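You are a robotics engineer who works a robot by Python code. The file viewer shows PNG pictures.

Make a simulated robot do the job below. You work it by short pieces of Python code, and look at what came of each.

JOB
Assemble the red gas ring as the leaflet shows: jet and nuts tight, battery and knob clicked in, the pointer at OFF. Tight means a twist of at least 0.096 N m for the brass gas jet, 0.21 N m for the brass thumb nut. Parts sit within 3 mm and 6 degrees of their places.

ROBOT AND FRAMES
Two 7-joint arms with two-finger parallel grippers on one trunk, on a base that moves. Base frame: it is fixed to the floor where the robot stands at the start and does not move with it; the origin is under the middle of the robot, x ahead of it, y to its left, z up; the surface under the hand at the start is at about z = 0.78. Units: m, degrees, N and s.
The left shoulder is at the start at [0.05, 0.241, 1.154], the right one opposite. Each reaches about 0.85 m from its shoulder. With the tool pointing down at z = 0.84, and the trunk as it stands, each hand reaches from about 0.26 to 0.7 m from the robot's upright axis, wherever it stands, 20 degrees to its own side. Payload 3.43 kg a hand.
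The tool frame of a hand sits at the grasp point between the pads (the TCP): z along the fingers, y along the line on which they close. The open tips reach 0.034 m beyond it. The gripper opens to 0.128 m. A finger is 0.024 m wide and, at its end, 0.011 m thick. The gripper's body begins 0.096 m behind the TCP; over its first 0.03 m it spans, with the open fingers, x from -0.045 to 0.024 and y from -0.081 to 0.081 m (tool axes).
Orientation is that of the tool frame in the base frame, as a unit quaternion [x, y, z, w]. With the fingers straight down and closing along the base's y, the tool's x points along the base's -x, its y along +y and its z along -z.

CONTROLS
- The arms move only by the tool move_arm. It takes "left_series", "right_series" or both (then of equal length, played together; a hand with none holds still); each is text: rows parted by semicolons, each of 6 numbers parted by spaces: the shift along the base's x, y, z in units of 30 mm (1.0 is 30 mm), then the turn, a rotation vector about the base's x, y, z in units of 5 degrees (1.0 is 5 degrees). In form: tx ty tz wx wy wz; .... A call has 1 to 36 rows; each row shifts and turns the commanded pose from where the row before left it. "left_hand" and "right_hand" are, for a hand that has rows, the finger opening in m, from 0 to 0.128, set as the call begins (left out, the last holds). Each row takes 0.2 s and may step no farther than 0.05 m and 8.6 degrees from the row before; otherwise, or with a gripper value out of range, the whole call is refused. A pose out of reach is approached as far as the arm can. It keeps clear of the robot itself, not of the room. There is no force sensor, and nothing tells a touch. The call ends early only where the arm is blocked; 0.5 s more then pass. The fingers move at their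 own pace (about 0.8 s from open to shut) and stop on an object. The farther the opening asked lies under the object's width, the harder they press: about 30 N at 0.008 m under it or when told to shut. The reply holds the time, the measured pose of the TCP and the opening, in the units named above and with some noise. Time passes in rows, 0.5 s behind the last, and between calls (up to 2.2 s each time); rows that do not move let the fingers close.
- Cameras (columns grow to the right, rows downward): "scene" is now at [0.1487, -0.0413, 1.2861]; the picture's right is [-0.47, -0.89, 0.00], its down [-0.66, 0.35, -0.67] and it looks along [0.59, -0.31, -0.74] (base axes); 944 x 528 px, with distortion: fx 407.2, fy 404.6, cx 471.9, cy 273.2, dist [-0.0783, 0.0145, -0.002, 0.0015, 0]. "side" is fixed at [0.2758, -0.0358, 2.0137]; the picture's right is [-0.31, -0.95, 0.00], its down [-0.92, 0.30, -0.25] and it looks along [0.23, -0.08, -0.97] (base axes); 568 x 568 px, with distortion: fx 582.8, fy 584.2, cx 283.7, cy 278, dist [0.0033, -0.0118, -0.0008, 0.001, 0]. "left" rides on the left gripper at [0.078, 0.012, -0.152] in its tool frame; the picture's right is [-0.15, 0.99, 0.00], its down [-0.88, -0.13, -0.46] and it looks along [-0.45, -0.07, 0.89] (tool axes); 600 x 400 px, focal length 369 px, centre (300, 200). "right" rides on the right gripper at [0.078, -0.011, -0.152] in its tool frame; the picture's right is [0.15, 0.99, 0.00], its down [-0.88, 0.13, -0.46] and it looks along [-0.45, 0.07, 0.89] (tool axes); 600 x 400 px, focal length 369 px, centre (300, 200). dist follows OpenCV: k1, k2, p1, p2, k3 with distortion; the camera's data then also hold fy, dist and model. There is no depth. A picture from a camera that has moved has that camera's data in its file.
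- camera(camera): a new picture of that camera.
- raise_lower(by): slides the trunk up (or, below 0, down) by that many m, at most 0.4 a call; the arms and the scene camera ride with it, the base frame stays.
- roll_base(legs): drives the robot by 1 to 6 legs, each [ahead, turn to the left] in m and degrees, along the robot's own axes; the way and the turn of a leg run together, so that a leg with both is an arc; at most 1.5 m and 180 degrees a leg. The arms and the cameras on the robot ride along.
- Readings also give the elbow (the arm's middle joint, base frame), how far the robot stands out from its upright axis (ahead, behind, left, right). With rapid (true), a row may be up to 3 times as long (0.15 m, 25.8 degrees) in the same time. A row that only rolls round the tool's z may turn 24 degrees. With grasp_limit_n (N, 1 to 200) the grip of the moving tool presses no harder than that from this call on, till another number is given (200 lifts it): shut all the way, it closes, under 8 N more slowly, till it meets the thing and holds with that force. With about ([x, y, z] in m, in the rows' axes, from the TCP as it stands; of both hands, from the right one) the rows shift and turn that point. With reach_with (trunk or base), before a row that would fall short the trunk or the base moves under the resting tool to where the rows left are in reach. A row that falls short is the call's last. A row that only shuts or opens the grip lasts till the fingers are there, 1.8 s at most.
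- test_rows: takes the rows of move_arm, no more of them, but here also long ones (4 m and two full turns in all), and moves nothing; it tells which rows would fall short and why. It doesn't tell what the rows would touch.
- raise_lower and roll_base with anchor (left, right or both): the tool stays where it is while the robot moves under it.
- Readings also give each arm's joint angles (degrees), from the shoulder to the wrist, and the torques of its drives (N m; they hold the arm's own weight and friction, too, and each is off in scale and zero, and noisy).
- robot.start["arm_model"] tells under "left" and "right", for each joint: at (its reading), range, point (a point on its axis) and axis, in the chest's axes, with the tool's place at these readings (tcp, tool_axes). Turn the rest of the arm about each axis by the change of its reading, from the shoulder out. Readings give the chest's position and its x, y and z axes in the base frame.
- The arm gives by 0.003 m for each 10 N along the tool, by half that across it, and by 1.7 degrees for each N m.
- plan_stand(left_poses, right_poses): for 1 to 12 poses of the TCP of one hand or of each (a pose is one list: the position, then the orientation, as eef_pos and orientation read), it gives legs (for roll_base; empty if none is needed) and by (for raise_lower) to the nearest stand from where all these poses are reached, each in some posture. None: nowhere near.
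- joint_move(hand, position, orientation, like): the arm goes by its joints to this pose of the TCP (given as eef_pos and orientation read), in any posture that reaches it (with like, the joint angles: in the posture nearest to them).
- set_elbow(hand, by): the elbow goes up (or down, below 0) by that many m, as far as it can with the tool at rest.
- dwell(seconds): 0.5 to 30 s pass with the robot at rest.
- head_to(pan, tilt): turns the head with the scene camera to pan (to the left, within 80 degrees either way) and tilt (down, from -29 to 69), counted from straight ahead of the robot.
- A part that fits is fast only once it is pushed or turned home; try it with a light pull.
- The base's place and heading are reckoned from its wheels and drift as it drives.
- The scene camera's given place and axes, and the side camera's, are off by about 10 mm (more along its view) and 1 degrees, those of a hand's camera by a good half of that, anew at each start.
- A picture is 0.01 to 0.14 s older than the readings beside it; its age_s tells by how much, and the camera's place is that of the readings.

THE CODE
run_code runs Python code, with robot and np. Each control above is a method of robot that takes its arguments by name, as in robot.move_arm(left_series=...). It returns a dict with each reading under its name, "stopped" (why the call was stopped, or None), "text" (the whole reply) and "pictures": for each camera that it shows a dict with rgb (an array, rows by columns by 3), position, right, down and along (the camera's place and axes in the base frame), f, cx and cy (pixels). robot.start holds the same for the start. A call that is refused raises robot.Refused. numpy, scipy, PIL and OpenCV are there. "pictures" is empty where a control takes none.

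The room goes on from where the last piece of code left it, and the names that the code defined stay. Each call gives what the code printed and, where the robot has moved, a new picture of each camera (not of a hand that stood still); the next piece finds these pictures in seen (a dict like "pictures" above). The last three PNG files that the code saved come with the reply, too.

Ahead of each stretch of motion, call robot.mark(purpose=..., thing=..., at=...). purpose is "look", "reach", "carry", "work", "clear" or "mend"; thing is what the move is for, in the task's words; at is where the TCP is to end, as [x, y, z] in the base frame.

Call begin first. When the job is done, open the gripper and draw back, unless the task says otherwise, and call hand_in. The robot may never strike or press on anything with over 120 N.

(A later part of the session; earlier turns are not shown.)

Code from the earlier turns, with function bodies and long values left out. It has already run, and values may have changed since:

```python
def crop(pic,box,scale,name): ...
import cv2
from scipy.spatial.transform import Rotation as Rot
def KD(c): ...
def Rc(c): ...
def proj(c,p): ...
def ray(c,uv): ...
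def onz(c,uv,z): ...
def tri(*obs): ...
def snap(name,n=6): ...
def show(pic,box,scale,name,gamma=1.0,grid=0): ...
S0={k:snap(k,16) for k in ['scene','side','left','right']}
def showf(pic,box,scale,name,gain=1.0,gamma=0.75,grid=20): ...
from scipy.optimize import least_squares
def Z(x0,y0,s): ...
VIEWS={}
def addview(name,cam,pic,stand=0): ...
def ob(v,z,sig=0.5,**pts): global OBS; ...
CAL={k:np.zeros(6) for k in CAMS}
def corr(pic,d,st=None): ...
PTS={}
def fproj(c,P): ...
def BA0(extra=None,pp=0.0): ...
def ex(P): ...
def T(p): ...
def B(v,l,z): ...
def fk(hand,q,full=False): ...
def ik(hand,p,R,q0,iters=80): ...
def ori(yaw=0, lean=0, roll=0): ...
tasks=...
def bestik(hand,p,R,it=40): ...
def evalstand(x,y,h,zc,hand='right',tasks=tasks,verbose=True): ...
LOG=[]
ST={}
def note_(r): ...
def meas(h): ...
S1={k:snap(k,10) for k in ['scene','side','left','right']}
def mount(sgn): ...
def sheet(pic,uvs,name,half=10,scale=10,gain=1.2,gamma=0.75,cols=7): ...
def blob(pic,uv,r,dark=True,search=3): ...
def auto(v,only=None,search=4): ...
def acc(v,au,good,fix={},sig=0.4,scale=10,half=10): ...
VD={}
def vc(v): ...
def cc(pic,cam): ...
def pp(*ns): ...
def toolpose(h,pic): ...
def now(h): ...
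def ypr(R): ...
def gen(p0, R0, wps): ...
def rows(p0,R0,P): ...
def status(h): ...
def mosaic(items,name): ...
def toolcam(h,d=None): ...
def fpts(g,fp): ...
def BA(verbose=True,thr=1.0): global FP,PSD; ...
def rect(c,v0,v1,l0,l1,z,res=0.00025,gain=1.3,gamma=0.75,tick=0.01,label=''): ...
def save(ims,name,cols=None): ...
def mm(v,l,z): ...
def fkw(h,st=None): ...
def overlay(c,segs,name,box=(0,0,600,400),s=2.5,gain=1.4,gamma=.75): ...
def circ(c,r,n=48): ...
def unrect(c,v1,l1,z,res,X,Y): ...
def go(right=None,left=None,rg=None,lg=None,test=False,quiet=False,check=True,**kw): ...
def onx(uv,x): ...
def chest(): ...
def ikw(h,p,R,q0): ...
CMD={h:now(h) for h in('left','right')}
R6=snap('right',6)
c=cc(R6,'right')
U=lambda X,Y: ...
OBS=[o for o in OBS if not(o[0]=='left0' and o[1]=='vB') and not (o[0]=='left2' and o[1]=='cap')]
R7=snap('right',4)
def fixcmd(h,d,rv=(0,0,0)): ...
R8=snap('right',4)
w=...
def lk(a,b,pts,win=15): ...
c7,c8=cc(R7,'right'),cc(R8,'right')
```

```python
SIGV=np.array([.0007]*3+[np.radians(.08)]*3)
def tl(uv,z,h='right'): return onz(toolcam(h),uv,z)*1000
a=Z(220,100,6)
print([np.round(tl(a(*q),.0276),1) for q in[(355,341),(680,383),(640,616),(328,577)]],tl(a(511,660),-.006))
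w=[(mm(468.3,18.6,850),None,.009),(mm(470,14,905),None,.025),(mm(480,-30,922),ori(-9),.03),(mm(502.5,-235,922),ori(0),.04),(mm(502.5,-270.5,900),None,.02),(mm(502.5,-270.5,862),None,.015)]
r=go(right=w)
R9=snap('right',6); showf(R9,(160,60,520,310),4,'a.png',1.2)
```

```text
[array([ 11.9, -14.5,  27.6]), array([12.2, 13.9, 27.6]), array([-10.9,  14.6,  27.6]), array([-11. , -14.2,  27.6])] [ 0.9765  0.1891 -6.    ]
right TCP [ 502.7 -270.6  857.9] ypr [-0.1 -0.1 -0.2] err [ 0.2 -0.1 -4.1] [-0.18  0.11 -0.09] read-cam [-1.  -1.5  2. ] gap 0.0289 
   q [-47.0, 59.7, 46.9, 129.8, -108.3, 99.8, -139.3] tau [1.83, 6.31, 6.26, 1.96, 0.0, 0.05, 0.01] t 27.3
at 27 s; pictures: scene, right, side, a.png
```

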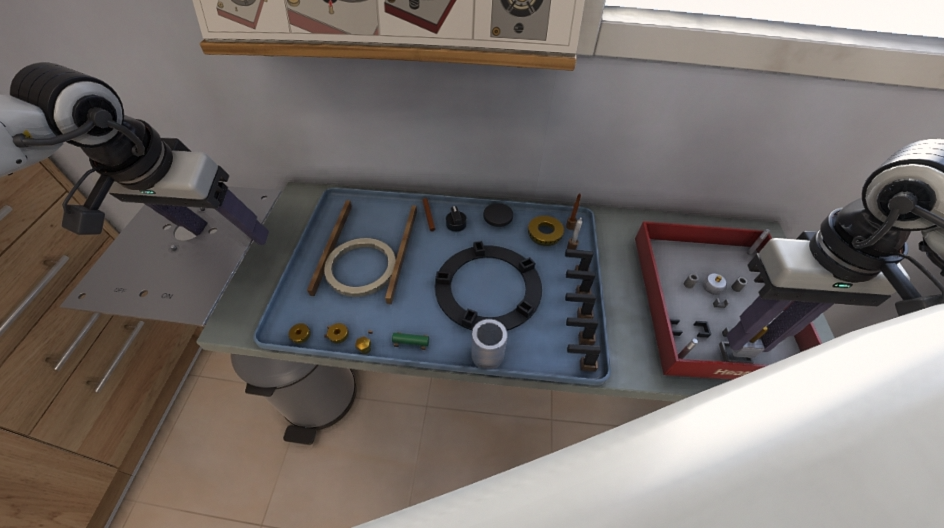

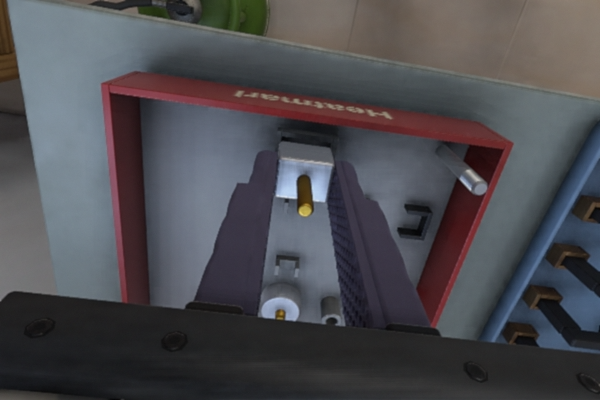

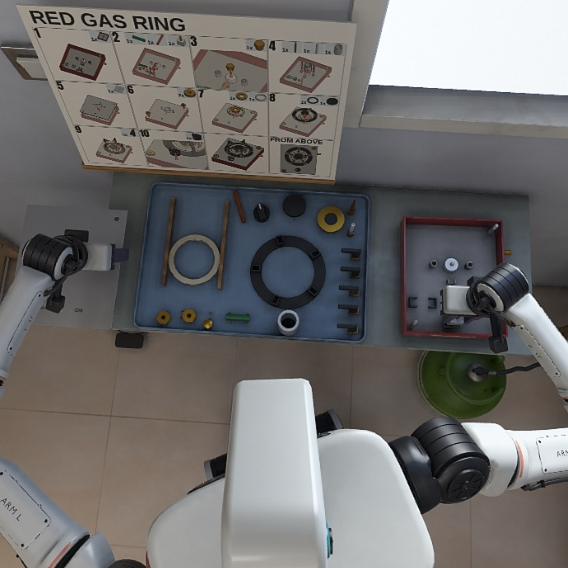

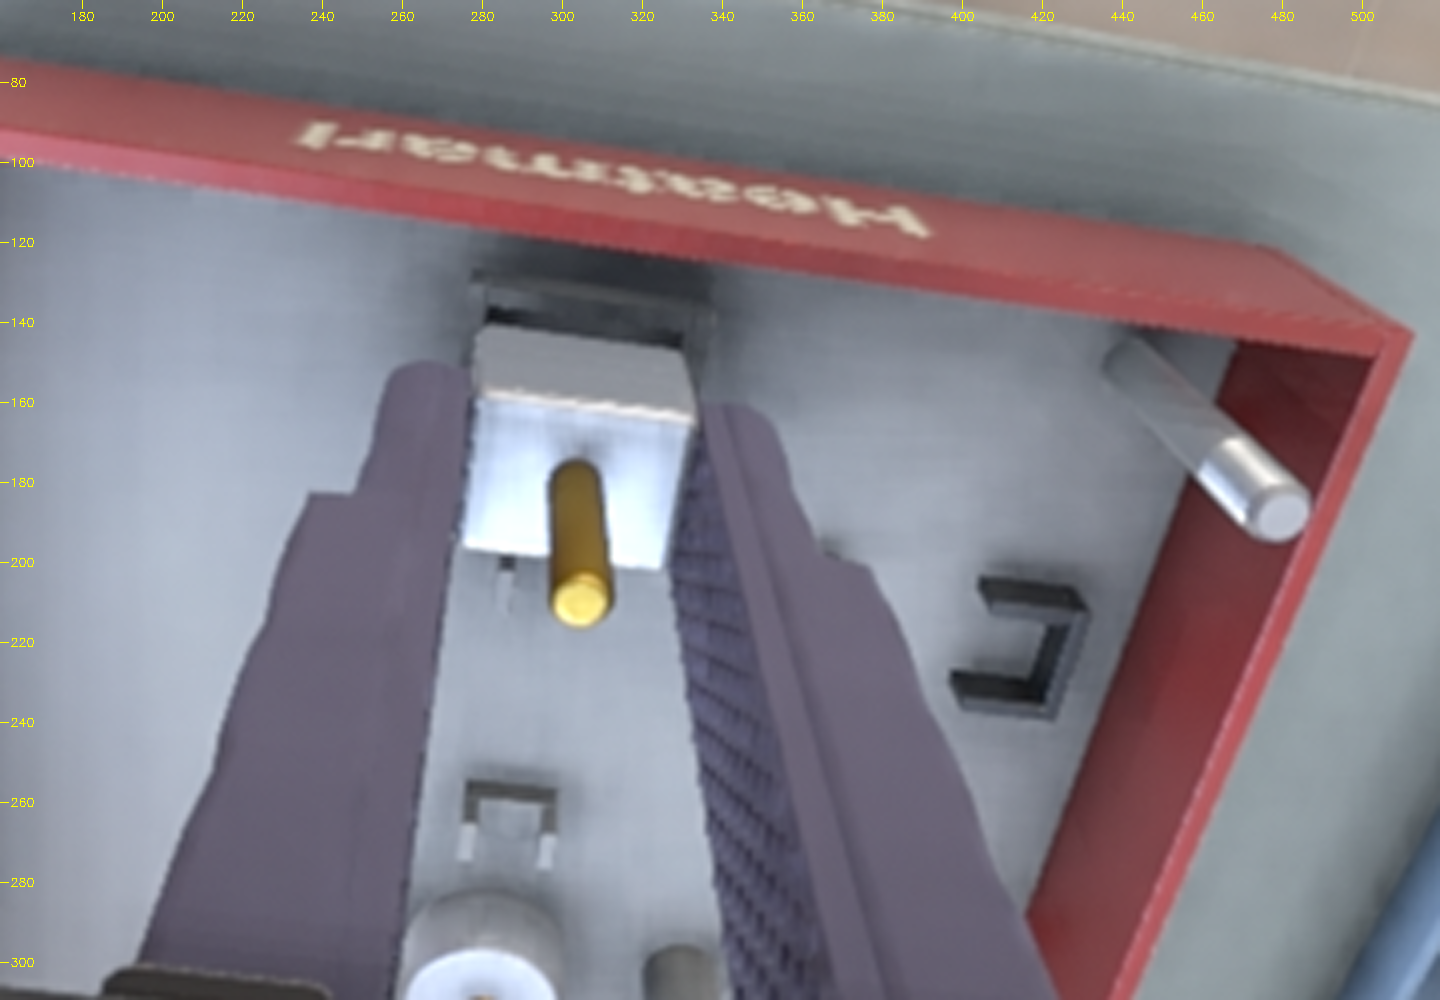

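```python
addview('right9','right',R9,1)
mosaic([(R9,(250,240,350,330),8,1.1),(R9,(90,65,150,110),10,1.3)],'a.png')
mosaic([(S0['right'],(190,75,305,185),7,1.0),(S1['right'],(185,0,310,75),7,1.0)],'b.png')
print(np.round(T(fkw('right')[0])*1000,1),ST['chest position'])
```

```text
[ 501.1 -270.6  860.4] [0.0982, 0.0034, 1.1608]
at 27 s; pictures: a.png, b.png
```

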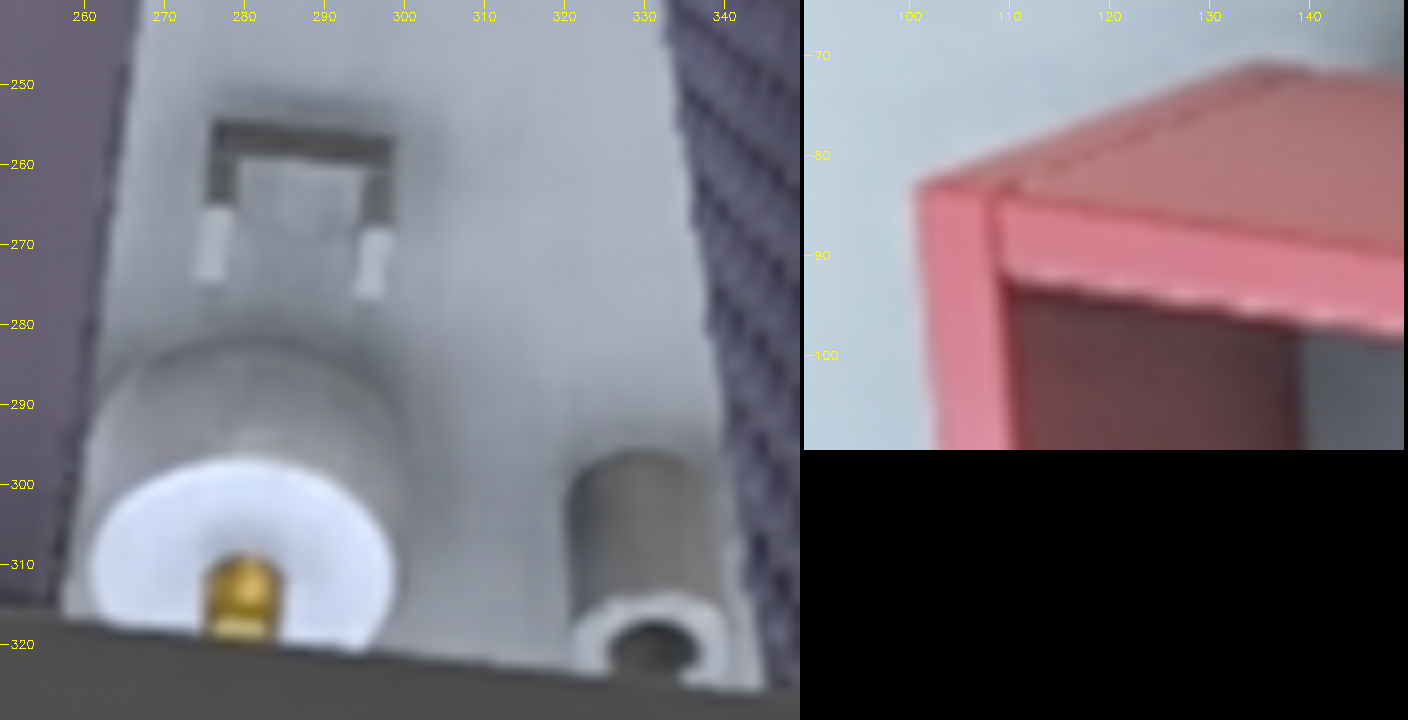

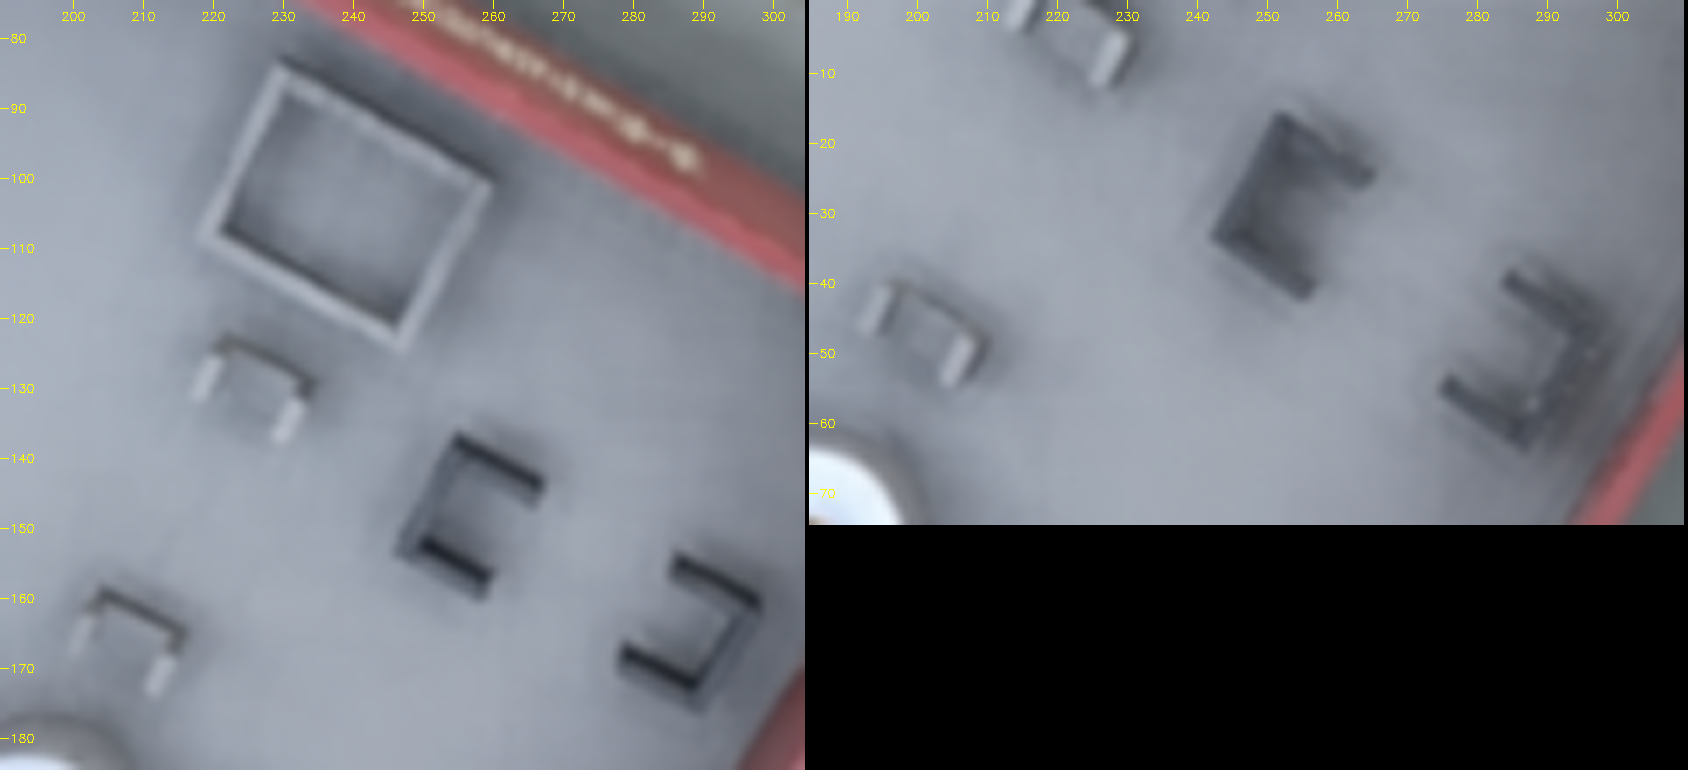

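```python
ob('right9',Z(250,240,8),0.5,d2R=(213,243),d2L=(373,263),sockL=(654,651),boss=(243,573))
ob('right9',Z(90,65,10),0.6,bFR=(111,185))
ob('right9',Z(160,60,4),0.6,postF=(1279,513),bFL=(1414,332),hL=(1056,720))
ob('right0',Z(190,75,7),0.4,d2R=(80,635),d2L=(160,675),d1R=(208,378),d1L=(289,420),hL=(703,712))
ob('right1',Z(185,0,7),0.4,d2R=(68,313),d2L=(148,363),d1L=(297,65),hL=(718,452))
BA(); pp('d2R','d2L','d1L','hL','boss','sockL','postF','bFL','bFR')
def vtool(v):
    V=VIEWS[v]; c=vc(v); h=V['cam']; t=toolcam(h)
    R=Rc(c).T@Rc(t); return c['position']-R@t['position'],R
p,R=vtool('right9'); print(np.round(T(p)*1000,1),ypr(R))
a=Z(190,75,7)
for z in(.790,.793): print(z,[np.round(T(onz(vc('right0'),a(*q),z))*1000,1) for q in[(279,62),(497,183),(198,236),(403,353)]])
save([rect(vc(v),.48,.53,-.30,-.24,.792,res=.000125,gain=g,label=v) for v,g in[('right0',1),('right9',1.6),('scene1',1.2),('side1',1.2)]],'a.png',2)
```

```text
cost 54.7 529 stand [-0.0005  0.0008 -0.0017] FP [0.0117 0.0339 0.0005 0.0002]
scene [-2.3  9.5 -9. ] [ 0.15 -0.38  0.61] +- [1.3 1.7 1.3] [0.15 0.12 0.09]
side [ 2.2 -0.6  9.7] [ 0.03 -0.1  -1.  ] +- [4.3 5.2 2.2] [0.25 0.21 0.13]
left [-2.1 -1.1 -3.7] [ 0.08 -0.77  0.1 ] +- [0.6 0.7 1.1] [0.14 0.15 0.07]
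right [-2.7 -2.4 -1.7] [ 0.17 -0.33 -0.13] +- [0.6 0.7 1.1] [0.13 0.14 0.08]
  fing right 0.128 [ 0.4  0.2 -0.  -0.2 -0.2  0.1 -0.3 -0. ]
  fing left 0.128 [ 0.1  0.5 -0.1 -0.1  0.4 -0.2 -0.1 -0.1]
  fing left 0.11 [-0.3 -0.   0.  -0.1 -0.  -0.4 -0.   0.6]
d2R [ 584.5 -277.   803.8] [0.9 0.7 1.7]
d2L [ 584.  -263.   804.8] [0.9 0.7 1.7]
d1L [ 534.8 -263.1  802.6] [0.8 0.7 2.5]
hL [ 547.  -181.2  801. ] [0.8 0.6 1.7]
boss [ 620.1 -270.1  806.1] [1.1 0.8 1.7]
sockL [ 619.9 -232.1  810.8] [0.8 0.6 1.4]
postF [ 487.  -185.2  846.6] [0.7 0.5 1.3]
bFL [ 467.3 -165.4  826.4] [0.8 0.6 1.4]
bFR [ 467.5 -374.3  826.9] [0.8 0.9 1.7]
[ 502.8 -270.6  858.2] [-0.1108 -0.0933 -0.1783]
0.79 [array([ 488.7, -288.6,  790. ]), array([ 488.3, -251.3,  790. ]), array([ 519.3, -288.3,  790. ]), array([ 520., -252.,  790.])]
0.793 [array([ 488. , -288.4,  793. ]), array([ 487.6, -251.3,  793. ]), array([ 518.3, -288.1,  793. ]), array([ 519.1, -252. ,  793. ])]
at 27 s; pictures: a.png
```

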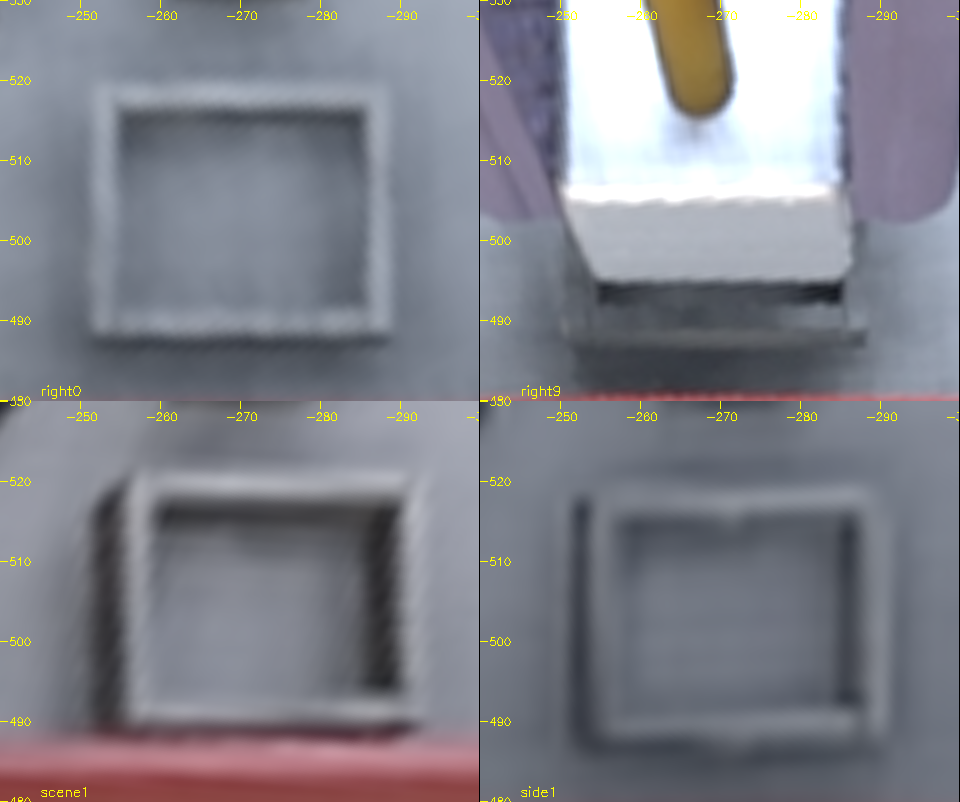

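```python
def rel(h,dv=0,dl=0,dz=0): return CMD[h][0]+mm(dv,dl,dz)
fixcmd('right',(0,0,-3.0),(-0.18,0.11,0))
r=go(right=[(rel('right',0,0.5,-8),ori(0),.005),(rel('right',0,0.5,-15),None,.0035)])
R10=snap('right',4); showf(R10,(240,110,380,230),8,'a.png',1.4)
print(lk(R9,R10,[(304,209),(327,163),(282,158)],11)-np.array([(304,209),(327,163),(282,158)]))
```

```text
right TCP [ 503.4 -270.2  845.4] ypr [-0.1 -0.1 -0.2] err [ 0.9 -0.2  1.4] [-0.22  0.08 -0.06] read-cam [-1.5  0.7 -0.4] gap 0.0289 
   q [-47.3, 59.6, 44.2, 129.2, -110.2, 97.3, -139.4] tau [1.59, 5.71, 6.06, 2.08, -0.02, 0.03, 0.02] t 28.3
[[ 0.0317 -0.0489]
 [-0.1735  0.1284]
 [-0.2074 -0.0783]]
at 28 s; pictures: scene, right, side, a.png
```

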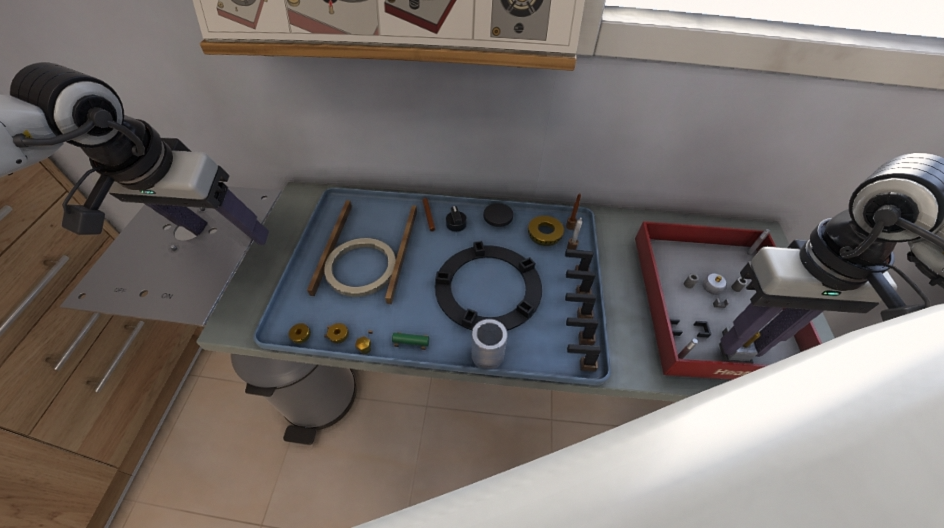

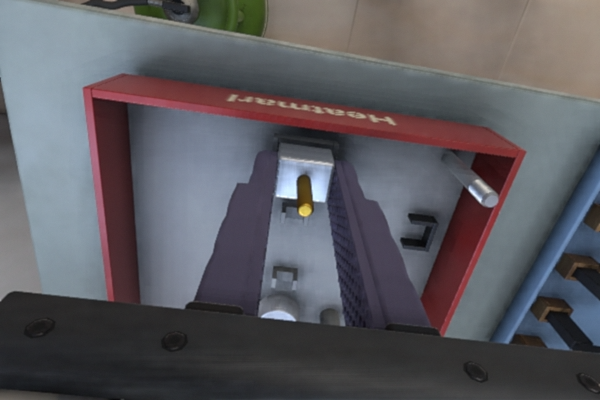

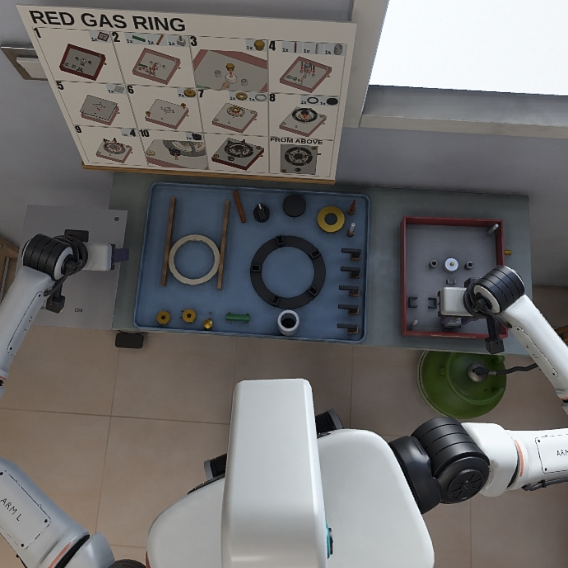

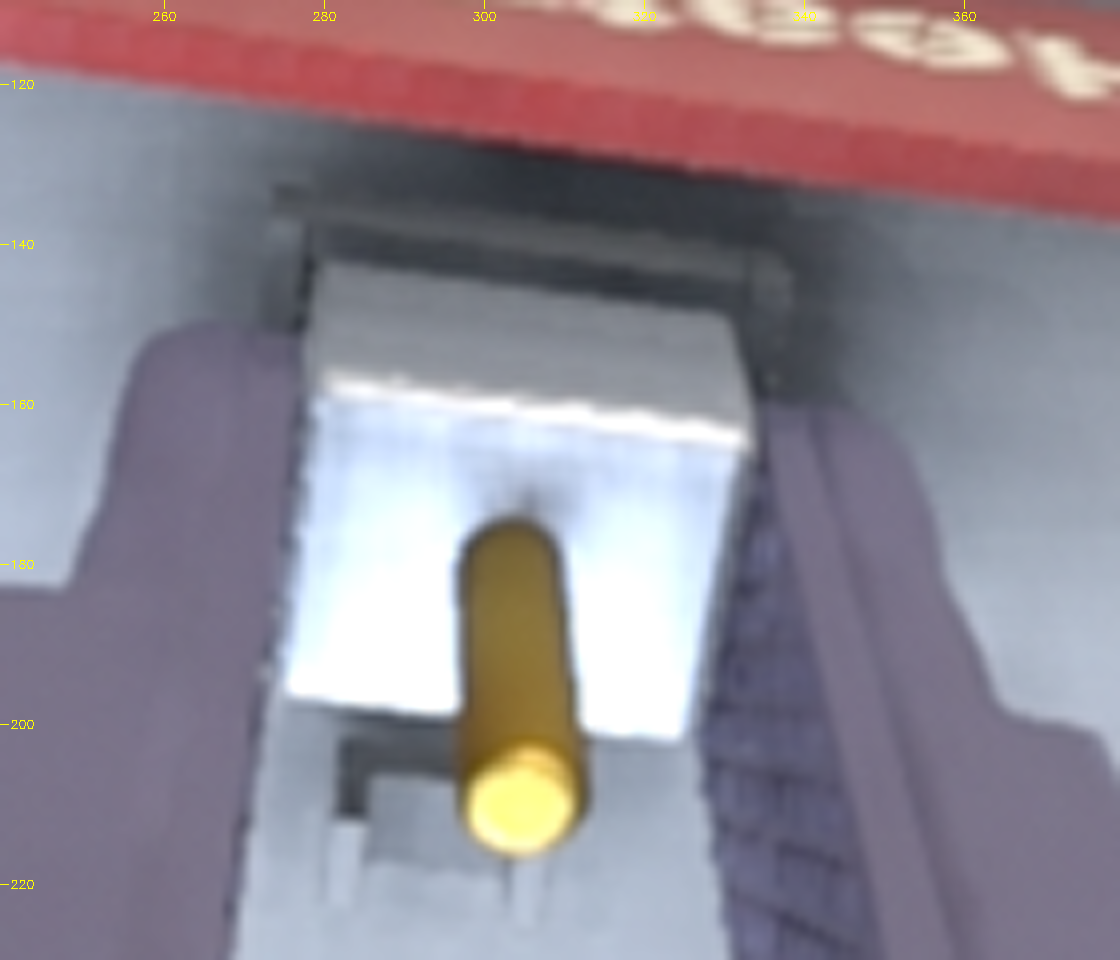

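```python
from scipy.ndimage import map_coordinates
def patch(c,P,half,res):
    g=np.arange(-half,half+1e-9,res); X,Y=np.meshgrid(g,g); W=P+np.stack([X,Y,0*X],-1)
    uv=fproj(c,W.reshape(-1,3)); im=c['f32'] if 'f32' in c else c['rgb'].astype(float)
    return np.stack([map_coordinates(im[...,k],[uv[:,1],uv[:,0]],order=1,mode='nearest') for k in range(3)],-1).reshape(X.shape+(3,)).astype(np.float32)
def track1(cr,c,P,half=.005,search=.004,res=.0002):
    t=patch(cr,P,half,res); s=patch(c,P,half+search,res)
    m=cv2.matchTemplate(s,t,cv2.TM_CCOEFF_NORMED); j,i=np.unravel_index(m.argmax(),m.shape); k=(m.shape[0]-1)/2
    if min(i,j)==0 or max(i,j)==m.shape[0]-1: return None,0
    di=(m[j,i-1]-m[j,i+1])/(2*(m[j,i-1]+m[j,i+1]-2*m[j,i])); dj=(m[j-1,i]-m[j+1,i])/(2*(m[j-1,i]+m[j+1,i]-2*m[j,i]))
    return proj(c,P+np.array([i+di-k,j+dj-k,0])*res),m[j,i]
def infing(uv,gap,h='right',m=6):
    im=np.zeros((400,600),np.uint8); t=toolcam(h)
    for s in(-1,1):
        for z0,z1,th in((.034,-.01,.011),(-.009,-.096,.0165)):
            P=np.array([[x,s*(gap/2+y),z] for x in(-.012,.012) for y in(0,th) for z in(z0,z1)])
            cv2.fillConvexPoly(im,cv2.convexHull(fproj(t,P).astype(np.int32)),255)
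    cv2.fillConvexPoly(im,np.array([[0,288],[600,350],[600,400],[0,400]] if h=='right' else [[0,342],[600,276],[600,400],[0,400]]),255)
    im=cv2.dilate(im,np.ones((2*m+1,2*m+1),np.uint8))
    return not(m<uv[0]<600-m and m<uv[1]<400-m) or im[int(uv[1]),int(uv[0])]>0
def locate(pic,refs,names,h='right',gap=None,thr=.75,half=.005,verbose=True,name=None,extra={}):
    c=cc(pic,h); gap=ST[h+'_finger_gap'] if gap is None else gap; U=dict(extra)
    for n in names:
        if infing(proj(c,PTS[n]),gap,h): continue
        best=(None,0)
        for v in refs:
            if not any(o[0]==v and o[1]==n for o in OBS): continue
            u,s=track1(vc(v),c,PTS[n],half)
            if s>best[1]: best=(u,s)
        if best[1]>thr: U[n]=best[0]
    P=np.array([PTS[n] for n in U]); uv=np.array(list(U.values()))
    sv=np.array([.0012]*3+[np.radians(.1)]*3)
    s=least_squares(lambda d:np.r_[(fproj(corr(pic,CAL[h]+d),P)-uv).ravel()/.5,d/sv],np.zeros(6),loss='soft_l1',x_scale=.01)
    c=corr(pic,CAL[h]+s.x); t=toolcam(h); R=Rc(c).T@Rc(t); p=c['position']-R@t['position']
    if verbose: print('located',np.round(T(p)*1000,1),np.round(ypr(R),2),'vs cmd',np.round(T(p-CMD[h][0])*1000,1),{n:np.round(e,1).tolist() for n,e in zip(U,fproj(c,P)-uv)})
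    if name: addview(name,h,pic,1); ob(name,None,.5,**U); VD[name]=s.x
    c['tp'],c['tR']=p,R
    return c
BOXP=['d2R','d2L','d1R','d1L','hL','boss','stud','sockL','sockR','postF','postB','bFL','bFR','bBL','bBR']
c10=locate(R10,['right9','right0','right1'],BOXP)
save([rect(c10,.48,.53,-.30,-.24,.7975,res=.0001,gain=1.7),rect(vc('right0'),.48,.53,-.30,-.24,.7975,res=.0001,gain=1.1)],'a.png')
a=Z(240,110,8)
for z in(.046,.048,.05,.052): print(z,tl(a(322,262),z),tl(a(728,316),z))
```

```text
Traceback (most recent call last):
  File "code39", line 41, in <module>
    c10=locate(R10,['right9','right0','right1'],BOXP)
  File "code39", line 25, in locate
    if infing(proj(c,PTS[n]),gap,h): continue
                     ~~~^^^
KeyError: 'd1R'
at 28 s; pictures: none, as the robot has not moved
```

```python
BOXP.remove('d1R')
c10=locate(R10,['right9','right0','right1'],BOXP)
save([rect(c10,.48,.53,-.30,-.24,.7975,res=.0001,gain=1.7),rect(vc('right0'),.48,.53,-.30,-.24,.7975,res=.0001,gain=1.1)],'a.png')
a=Z(240,110,8)
for z in(.046,.048,.05,.052): print(z,tl(a(322,262),z),tl(a(728,316),z))
```

```text
located [ 503.2 -269.2  844.3] [-0.08 -0.07 -0.19] vs cmd [0.7 0.8 0.3] {'d2R': [-0.1, -0.0], 'd2L': [-0.1, 0.1], 'hL': [0.0, 0.1], 'postF': [-0.0, 0.1], 'bFL': [0.0, -0.2], 'bFR': [0.2, -0.1]}
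0.046 [ 13.2906 -14.925   46.    ] [13.5053 13.9134 46.    ]
0.048 [ 12.6185 -14.9282  48.    ] [12.8354 14.2008 48.    ]
0.05 [ 11.9465 -14.9315  50.    ] [12.1656 14.4882 50.    ]
0.052 [ 11.2745 -14.9347  52.    ] [11.4957 14.7756 52.    ]
at 28 s; pictures: a.png
```

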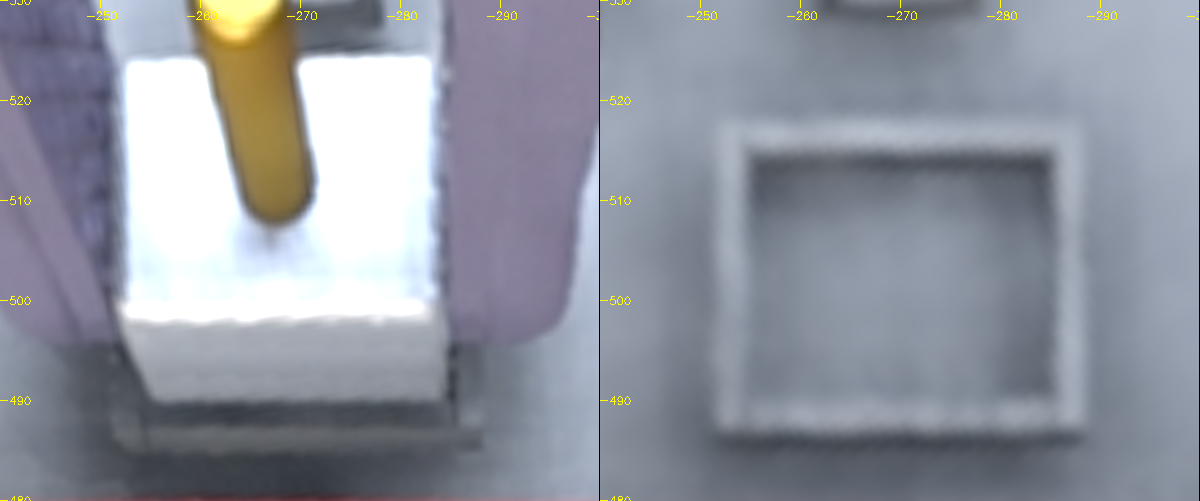

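```python
r=go(right=[(rel('right',-0.3,-0.4,-4.8),None,.0025)])
R11=snap('right',3); c=locate(R11,['right9','right0','right1'],BOXP)
print(lk(R9,R11,[(304,209),(327,163),(282,158)],11)-np.array([(304,209),(327,163),(282,158)]))
```

```text
right TCP [ 503.4 -269.7  843.4] ypr [-0.1  0.2  0.2] err [1.2 0.7 4.2] [ 0.17 -0.16 -0.07] read-cam [-1.8  0.2 -0.5] gap 0.0289 
   q [-47.5, 59.0, 44.3, 129.1, -110.5, 96.8, -140.0] tau [0.15, 4.93, 4.43, 1.43, -0.09, 0.09, 0.03] t 29.1
located [ 503.  -269.4  842.5] [-0.05  0.18  0.16] vs cmd [0.8 1.  3.3] {'d2R': [-0.0, 0.1], 'd2L': [0.1, 0.2], 'hL': [-0.0, -0.1], 'postF': [-0.0, -0.1], 'bFL': [-0.1, -0.1], 'bFR': [0.1, -0.1]}
[[ 0.0548 -0.2046]
 [ 0.0073  0.1505]
 [-0.4221 -0.1865]]
at 29 s; pictures: scene, side
```

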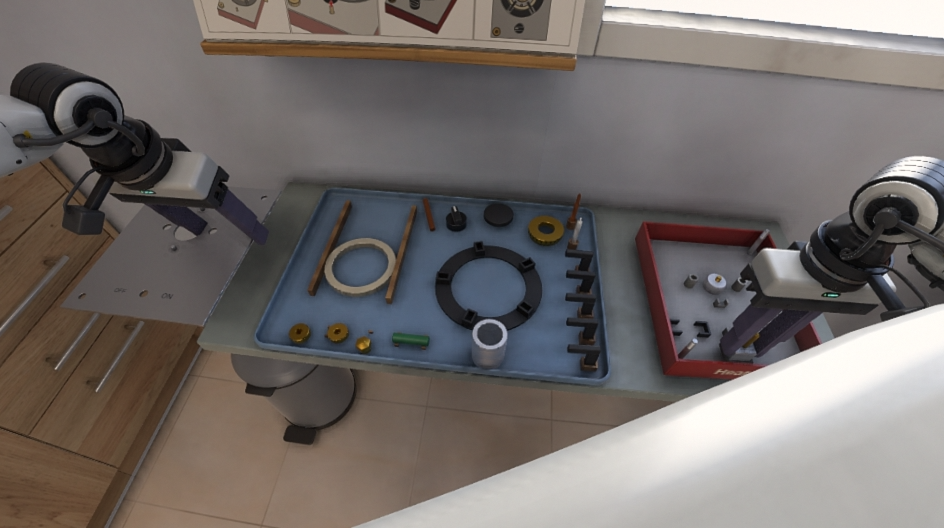

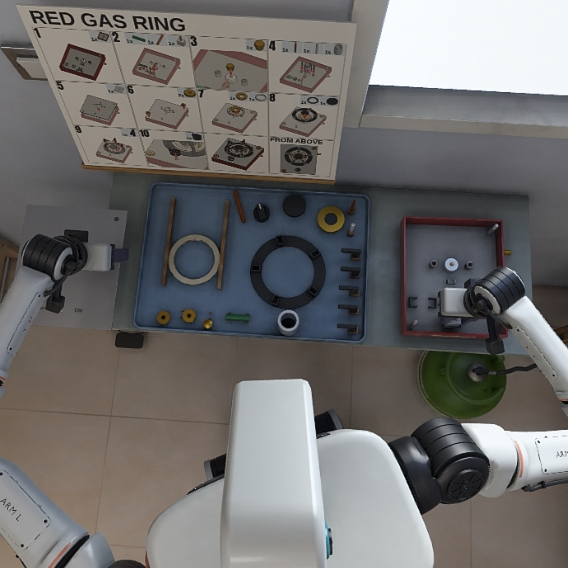

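```python
robot.mark(purpose='clear',thing='valve',at=mm(502.5,-270,895).tolist())
r=go(right=[(rel('right',0,0,2),None,.01)],rg=0.036,quiet=True)
r=go(right=[(mm(502.5,-270,895),None,.02)])
R12=snap('right',6); c12=locate(R12,['right9','right0','right1'],BOXP,name='right12')
showf(R12,(200,70,460,300),5,'a.png',1.2)
w=[(mm(505,-200,905),ori(-10),.035),(mm(495,120,905),ori(-82),.045),(mm(489,178.7,872),ori(-90.5),.025)]
go(right=w,test=True)
```

```text
right TCP [ 503.8 -270.3  896.2] ypr [-0.1  0.2 -0.1] err [ 1.3 -0.3  1.2] [-0.11 -0.25 -0.1 ] read-cam [-2.5 -0.1 -0.5] gap 0.036 
   q [-45.1, 60.9, 52.7, 131.4, -103.3, 105.7, -137.9] tau [2.89, 7.08, 5.29, 1.23, 0.14, 0.04, 0.1] t 31.0
located [ 502.9 -269.2  894.8] [-0.09  0.25 -0.07] vs cmd [ 0.4  0.8 -0.2] {'d2R': [0.1, 0.0], 'd2L': [-0.1, 0.2], 'd1L': [-0.5, -0.5], 'hL': [0.2, 0.3], 'boss': [0.1, 0.3], 'stud': [0.2, -0.2], 'sockL': [-0.0, 0.1], 'postF': [-0.1, -0.2], 'bFL': [-0.1, 0.1], 'bFR': [0.2, -0.1]}
15 rows right hand would fall short: row 11, 12, 13, 14, 15 (row 11: joint 1, 2 at its end (1 is at the shoulder); short by 0.004 m and 1.0 degrees; another posture of the arm reaches the last pose; with reach_with the robot looks for a place from which the rows are in reach)
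at 31 s; pictures: scene, right, side, a.png
```

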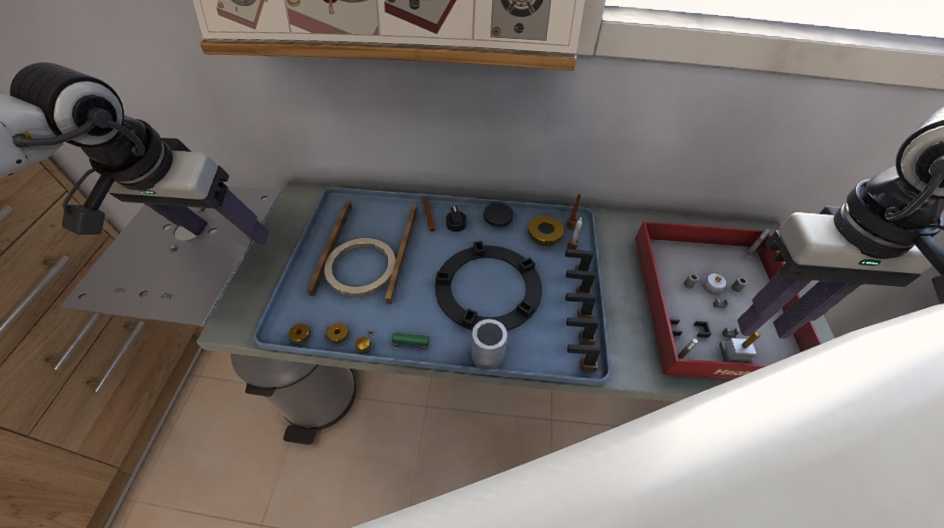

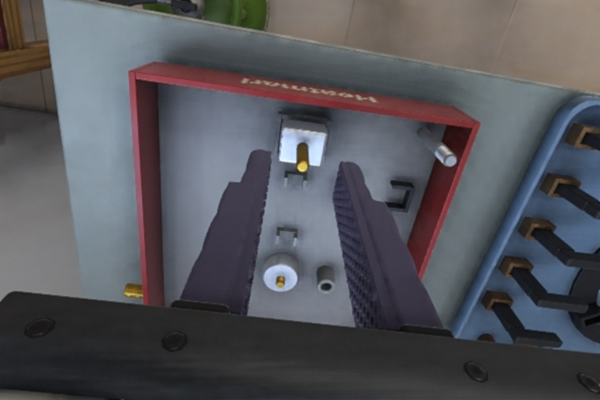

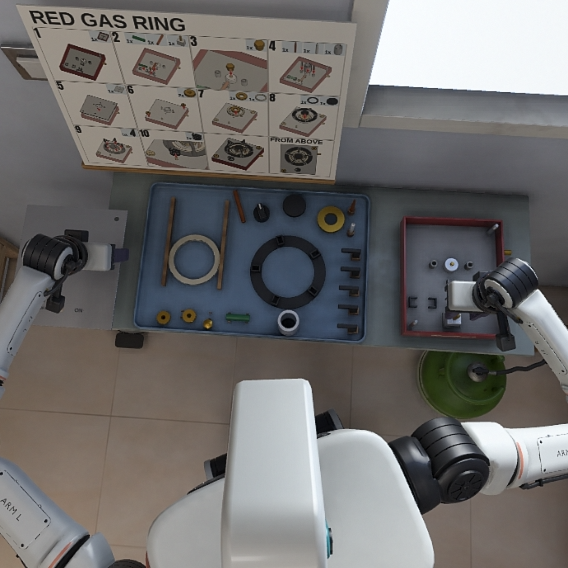

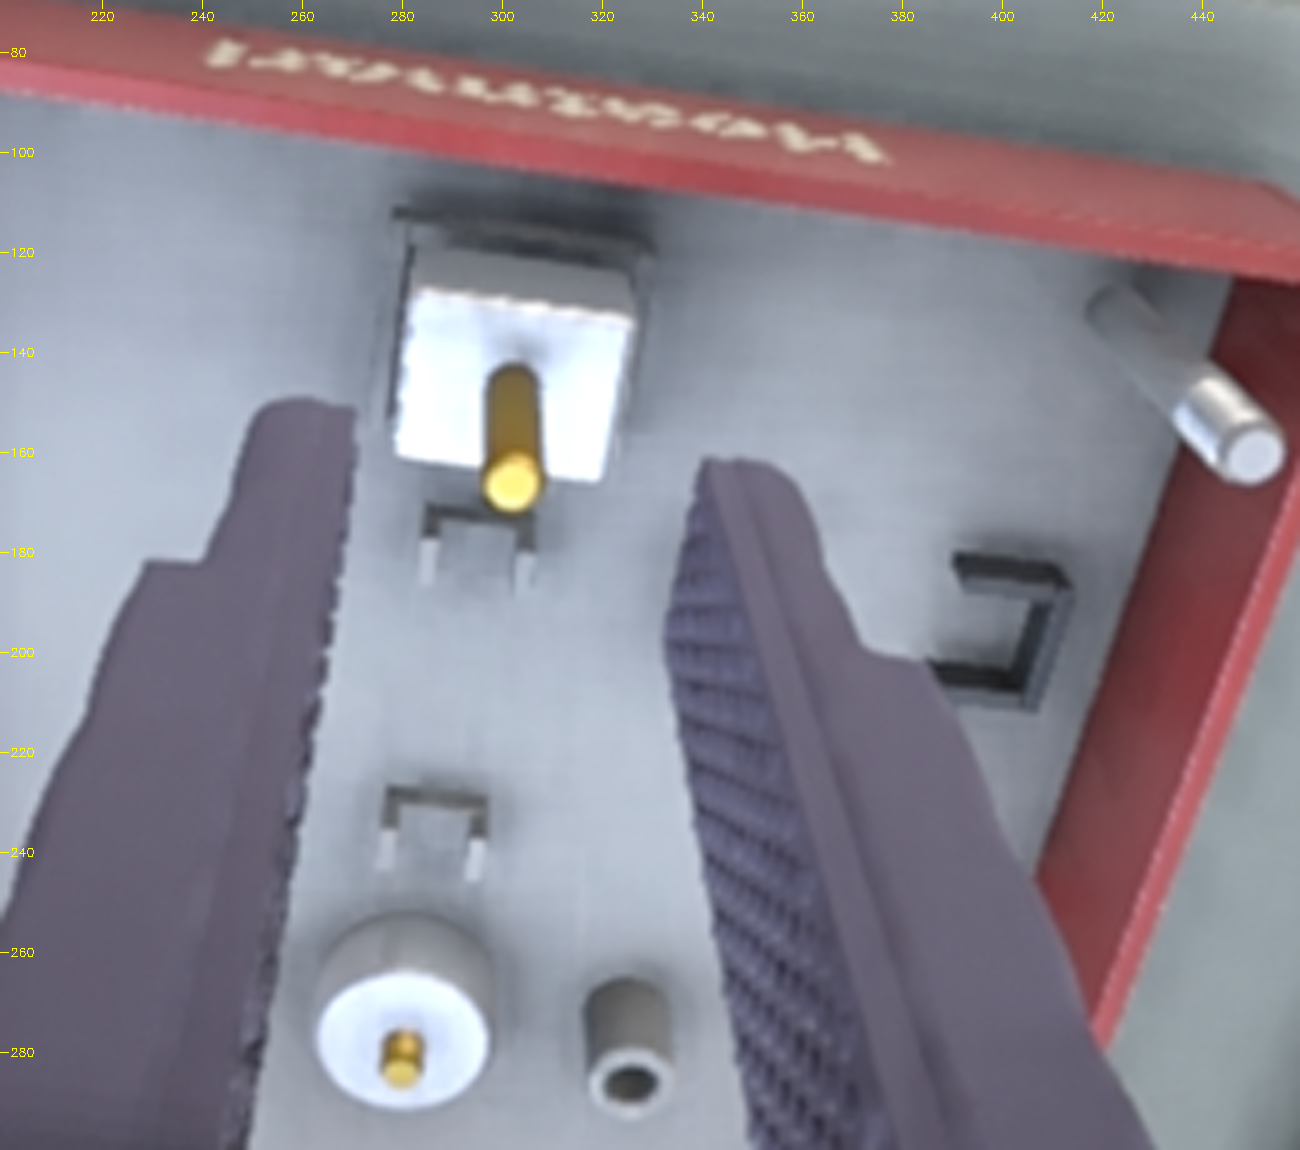

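```python
def jpath(h,qb,n=11):
    q0=np.array(ST[h+'_joint angles']); A,o=chest()
    for s in np.linspace(0,1,n):
        P,O,pts,_=fk(h,q0+(np.array(qb)-q0)*s,True); print(np.round(T(A@P+o),3),'wrist',np.round(T(A@pts[5]+o),3),'elbow',np.round(T(A@pts[3]+o),3),np.round(ypr(A@O)))
def swivel(h,p,R,zs,q0):
    # solutions with given elbow heights
    A,o=chest(); out=[]; q=np.array(q0,float)
    for z in zs:
        def f(q):
            P,O,pts,_=fk(h,q,True); return np.r_[A@P+o-p,Rot.from_matrix(A@O@R.T).as_rotvec()*.3,(A@pts[3]+o)[2]-z]
        s=least_squares(f,q); out.append(s.x); 
        if s.cost<1e-9: q=s.x
        print(z,np.round(s.x),'%.0e'%s.cost,np.round(T(A@fk(h,s.x,True)[2][3]+o),3))
    return out
qs=swivel('right',mm(489,178.7,880),ori(-90.5),[1.15,1.1,1.05,1.0,.96],[75,15,-92,102,-106,88,19])
jpath('right',qs[2])
swivel('right',CMD['right'][0],CMD['right'][1],[1.06,1.03,1.0,.97],ST['right_joint angles']);
```

```text
1.15 [ 88.  20. -96. 100. -93.  84.  15.] 9e-16 [ 0.543 -0.115  1.15 ]
1.1 [  78.   20.  -84.  100. -101.   94.   14.] 7e-17 [ 0.538 -0.117  1.1  ]
1.05 [  67.   18.  -71.  100. -110.  104.   11.] 2e-16 [ 0.522 -0.113  1.05 ]
1.0 [  56.   13.  -58.  100. -122.  115.    5.] 2e-15 [ 0.495 -0.099  1.   ]
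0.96 [  47.    6.  -46.  100. -136.  124.   -3.] 2e-14 [ 0.458 -0.076  0.96 ]
[ 0.501 -0.269  0.897] wrist [ 0.5   -0.269  1.133] elbow [ 0.272 -0.449  1.056] [-0.  0. -0.]
[ 0.501 -0.238  0.869] wrist [ 0.513 -0.265  1.103] elbow [ 0.278 -0.432  1.02 ] [-16.  -5.   6.]
[ 0.503 -0.193  0.846] wrist [ 0.528 -0.246  1.074] elbow [ 0.292 -0.409  0.986] [-29. -12.   8.]
[ 0.505 -0.138  0.831] wrist [ 0.544 -0.211  1.052] elbow [ 0.314 -0.38   0.958] [-39. -19.   8.]
[ 0.506 -0.076  0.825] wrist [ 0.559 -0.162  1.038] elbow [ 0.343 -0.346  0.938] [-49. -25.   4.]
[ 0.503 -0.014  0.828] wrist [ 0.569 -0.104  1.037] elbow [ 0.377 -0.308  0.928] [-58. -28.  -2.]
[0.497 0.045 0.838] wrist [ 0.57  -0.04   1.046] elbow [ 0.412 -0.267  0.929] [-65. -27.  -8.]
[0.488 0.095 0.85 ] wrist [0.561 0.025 1.063] elbow [ 0.447 -0.226  0.943] [-71. -23. -11.]
[0.48  0.135 0.862] wrist [0.543 0.085 1.084] elbow [ 0.479 -0.186  0.969] [-77. -16. -12.]
[0.479 0.162 0.871] wrist [0.517 0.137 1.103] elbow [ 0.504 -0.147  1.005] [-83.  -7.  -8.]
[0.489 0.179 0.88 ] wrist [0.489 0.179 1.116] elbow [ 0.522 -0.113  1.05 ] [-90.   0.  -0.]
1.06 [ -46.   62.   53.  131. -103.  105. -138.] 6e-18 [ 0.272 -0.45   1.06 ]
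1.03 [ -37.   58.   48.  131. -106.  111. -140.] 1e-17 [ 0.274 -0.438  1.03 ]
1.0 [ -29.   53.   44.  131. -110.  117. -142.] 3e-18 [ 0.278 -0.421  1.   ]
0.97 [ -21.   48.   42.  131. -115.  124. -145.] 4e-18 [ 0.284 -0.399  0.97 ]
at 31 s; pictures: none, as the robot has not moved
```

```python
def ikq1(h,p,R,q1,q0):
    A,o=chest()
    def f(q):
        P,O=fk(h,q); return np.r_[A@P+o-p,Rot.from_matrix(A@O@R.T).as_rotvec()*.3,(q[0]-q1)*.005]
    s=least_squares(f,np.array(q0,float)); return s.x,s.cost
for tgt,yaw,q1 in[((505,-140,925),-25,60),((505,-60,935),-40,60),((505,-170,925),-20,50)]:
    q,cst=ikq1('right',mm(*tgt),ori(yaw),q1,[60,80,-60,125,-100,80,-100]); print(tgt,np.round(q),cst); jpath('right',q,7)
for n,v,l,z,yaw,lean in tasks:
    if l<-.15: q,cst=ikq1('right',B(v,l,z),ori(yaw,lean),65,[65,110,-60,125,-80,60,-140-yaw]); print(n,np.round(q),'%.0e'%cst)
```

```text
(505, -140, 925) [ 60.  86. -59. 135. -91.  92. -82.] 9.768966553556739e-14
[ 0.501 -0.269  0.897] wrist [ 0.5   -0.269  1.133] elbow [ 0.272 -0.449  1.056] [-0.  0. -0.]
[ 0.513 -0.202  0.896] wrist [ 0.512 -0.222  1.131] elbow [ 0.318 -0.435  1.046] [1. 0. 5.]
[ 0.516 -0.154  0.903] wrist [ 0.516 -0.181  1.138] elbow [ 0.358 -0.423  1.054] [1. 0. 7.]
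[ 0.515 -0.127  0.912] wrist [ 0.514 -0.152  1.146] elbow [ 0.388 -0.415  1.074] [-1. -0.  6.]
[ 0.512 -0.119  0.918] wrist [ 0.511 -0.135  1.154] elbow [ 0.405 -0.412  1.101] [-7. -0.  4.]
[ 0.509 -0.126  0.923] wrist [ 0.507 -0.132  1.159] elbow [ 0.409 -0.414  1.128] [-14.   0.   2.]
[ 0.505 -0.14   0.925] wrist [ 0.505 -0.14   1.161] elbow [ 0.401 -0.422  1.15 ] [-25.  -0.   0.]
(505, -60, 935) [ 60.  64. -54. 132. -94. 105. -52.] 7.773916628851334e-18
[ 0.501 -0.269  0.897] wrist [ 0.5   -0.269  1.133] elbow [ 0.272 -0.449  1.056] [-0.  0. -0.]
[ 0.506 -0.207  0.89 ] wrist [ 0.512 -0.232  1.124] elbow [ 0.307 -0.432  1.031] [-7. -2.  6.]
[ 0.508 -0.151  0.893] wrist [ 0.519 -0.19   1.125] elbow [ 0.346 -0.412  1.019] [-12.  -5.   9.]
[ 0.507 -0.107  0.902] wrist [ 0.522 -0.149  1.134] elbow [ 0.386 -0.392  1.022] [-17.  -7.   9.]
[ 0.504 -0.077  0.914] wrist [ 0.519 -0.112  1.147] elbow [ 0.422 -0.374  1.037] [-23.  -7.   6.]
[ 0.503 -0.061  0.925] wrist [ 0.512 -0.082  1.16 ] elbow [ 0.451 -0.36   1.063] [-31.  -5.   3.]
[ 0.505 -0.06   0.935] wrist [ 0.505 -0.06   1.171] elbow [ 0.472 -0.349  1.096] [-40.  -0.  -0.]
(505, -170, 925) [ 50.  94. -51. 135. -89.  88. -93.] 1.1909077584250488e-22
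[ 0.501 -0.269  0.897] wrist [ 0.5   -0.269  1.133] elbow [ 0.272 -0.449  1.056] [-0.  0. -0.]
[ 0.515 -0.205  0.899] wrist [ 0.512 -0.222  1.134] elbow [ 0.319 -0.438  1.054] [3. 1. 4.]
[ 0.519 -0.162  0.906] wrist [ 0.516 -0.184  1.141] elbow [ 0.357 -0.429  1.068] [4. 1. 5.]
[ 0.518 -0.141  0.914] wrist [ 0.514 -0.159  1.149] elbow [ 0.383 -0.424  1.094] [3. 1. 4.]
[ 0.515 -0.139  0.92 ] wrist [ 0.511 -0.149  1.155] elbow [ 0.393 -0.424  1.124] [-2.  1.  2.]
[ 0.512 -0.152  0.924] wrist [ 0.508 -0.153  1.159] elbow [ 0.388 -0.429  1.153] [-9.  1.  1.]
[ 0.505 -0.17   0.925] wrist [ 0.505 -0.17   1.161] elbow [ 0.37  -0.438  1.173] [-20.   0.  -0.]
batP [  65.   92.  -86.  122. -101.   72. -213.] 1e-16
batP- [  65.   92.  -86.  122. -101.   72.  -33.] 1e-16
pipeP [  65.  110. -102.  134. -142.   46. -107.] 1e-18
valveP [  65.  107.  -91.  128. -100.   66. -132.] 6e-16
valveP+ [  65.  113.  -72.  132.  -87.   79. -135.] 4e-21
jetP [  65.   90.  -80.  102.  -93.   75. -142.] 1e-21
nutF [  65.   96.  -82.  136. -101.   77. -113.] 1e-14
nutB [  65.   83.  -74.   75.  -90.   81. -164.] 3e-17
plateP [  65.   91.  -77.  103.  -93.   78. -232.] 7e-22
plateP- [ 65.  91. -77. 103. -93.  78. -52.] 7e-22
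knobP [  65.   88.  -83.  132. -113.  104.  -20.] 2e-19
knobP2 [  65.  117.  -92.  115.  -58.   56. -264.] 7e-19
at 31 s; pictures: none, as the robot has not moved
```

```python
def jmove(h,p,R,like):
    r=note_(robot.joint_move(hand=h,position=[float(x) for x in p],orientation=[float(x) for x in Rot.from_matrix(R).as_quat()],like=[float(x) for x in like]))
    CMD[h]=(np.array(p),R); status(h); return r
p=mm(505,-75,945); q,cst=ikq1('right',p,ori(-40),62,[60,80,-60,125,-100,80,-100]); print(q); jpath('right',q,7)
robot.mark(purpose='reach',thing='battery',at=mm(489,178.7,820).tolist())
r=jmove('right',p,ori(-40),q)
w=[(mm(492,130,905),ori(-83),.04),(mm(489,178.7,868),ori(-90.5),.022)]
r=go(right=w,rg=0.032)
R13=snap('right',6); showf(R13,(200,60,440,260),5,'a.png',1.4)
```

```text
[ 62.      68.137  -54.1679 132.4852 -91.1069 103.8015 -54.2939]
[ 0.501 -0.269  0.897] wrist [ 0.5   -0.269  1.133] elbow [ 0.272 -0.449  1.056] [-0.  0. -0.]
[ 0.508 -0.205  0.893] wrist [ 0.512 -0.23   1.127] elbow [ 0.31  -0.432  1.033] [-6. -2.  6.]
[ 0.51  -0.151  0.899] wrist [ 0.519 -0.189  1.132] elbow [ 0.35  -0.414  1.026] [-10.  -4.   9.]
[ 0.508 -0.11   0.91 ] wrist [ 0.52  -0.15   1.143] elbow [ 0.389 -0.396  1.032] [-15.  -6.   9.]
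[ 0.505 -0.084  0.923] wrist [ 0.517 -0.117  1.156] elbow [ 0.422 -0.381  1.05 ] [-22.  -6.   6.]
[ 0.504 -0.073  0.934] wrist [ 0.511 -0.091  1.169] elbow [ 0.447 -0.37   1.077] [-30.  -4.   3.]
[ 0.505 -0.075  0.945] wrist [ 0.505 -0.075  1.181] elbow [ 0.463 -0.364  1.11 ] [-40.  -0.  -0.]
right TCP [507.  -75.9 944.7] ypr [-40.2   0.1   0. ] err [ 2.  -0.9 -0.3] [-0.04 -0.06 -0.18] read-cam [-1.3  0.4  0.2] gap 0.036 
   q [63.6, 68.5, -55.6, 132.5, -90.5, 103.4, -54.0] tau [8.41, 3.05, 6.22, 0.17, 0.01, 0.03, -0.02] t 35.1
right TCP [489.9 178.9 866.9] ypr [-90.5   0.2  -0.3] err [ 0.9  0.2 -1.1] [-0.2   0.26  0.  ] read-cam [-1.  -0.5 -0.1] gap 0.032 
   q [72.2, 19.5, -79.4, 99.0, -105.7, 96.9, 12.3] tau [13.93, -1.08, 7.1, 1.66, 0.1, 0.08, 0.02] t 37.4
at 37 s; pictures: scene, right, side, a.png
```

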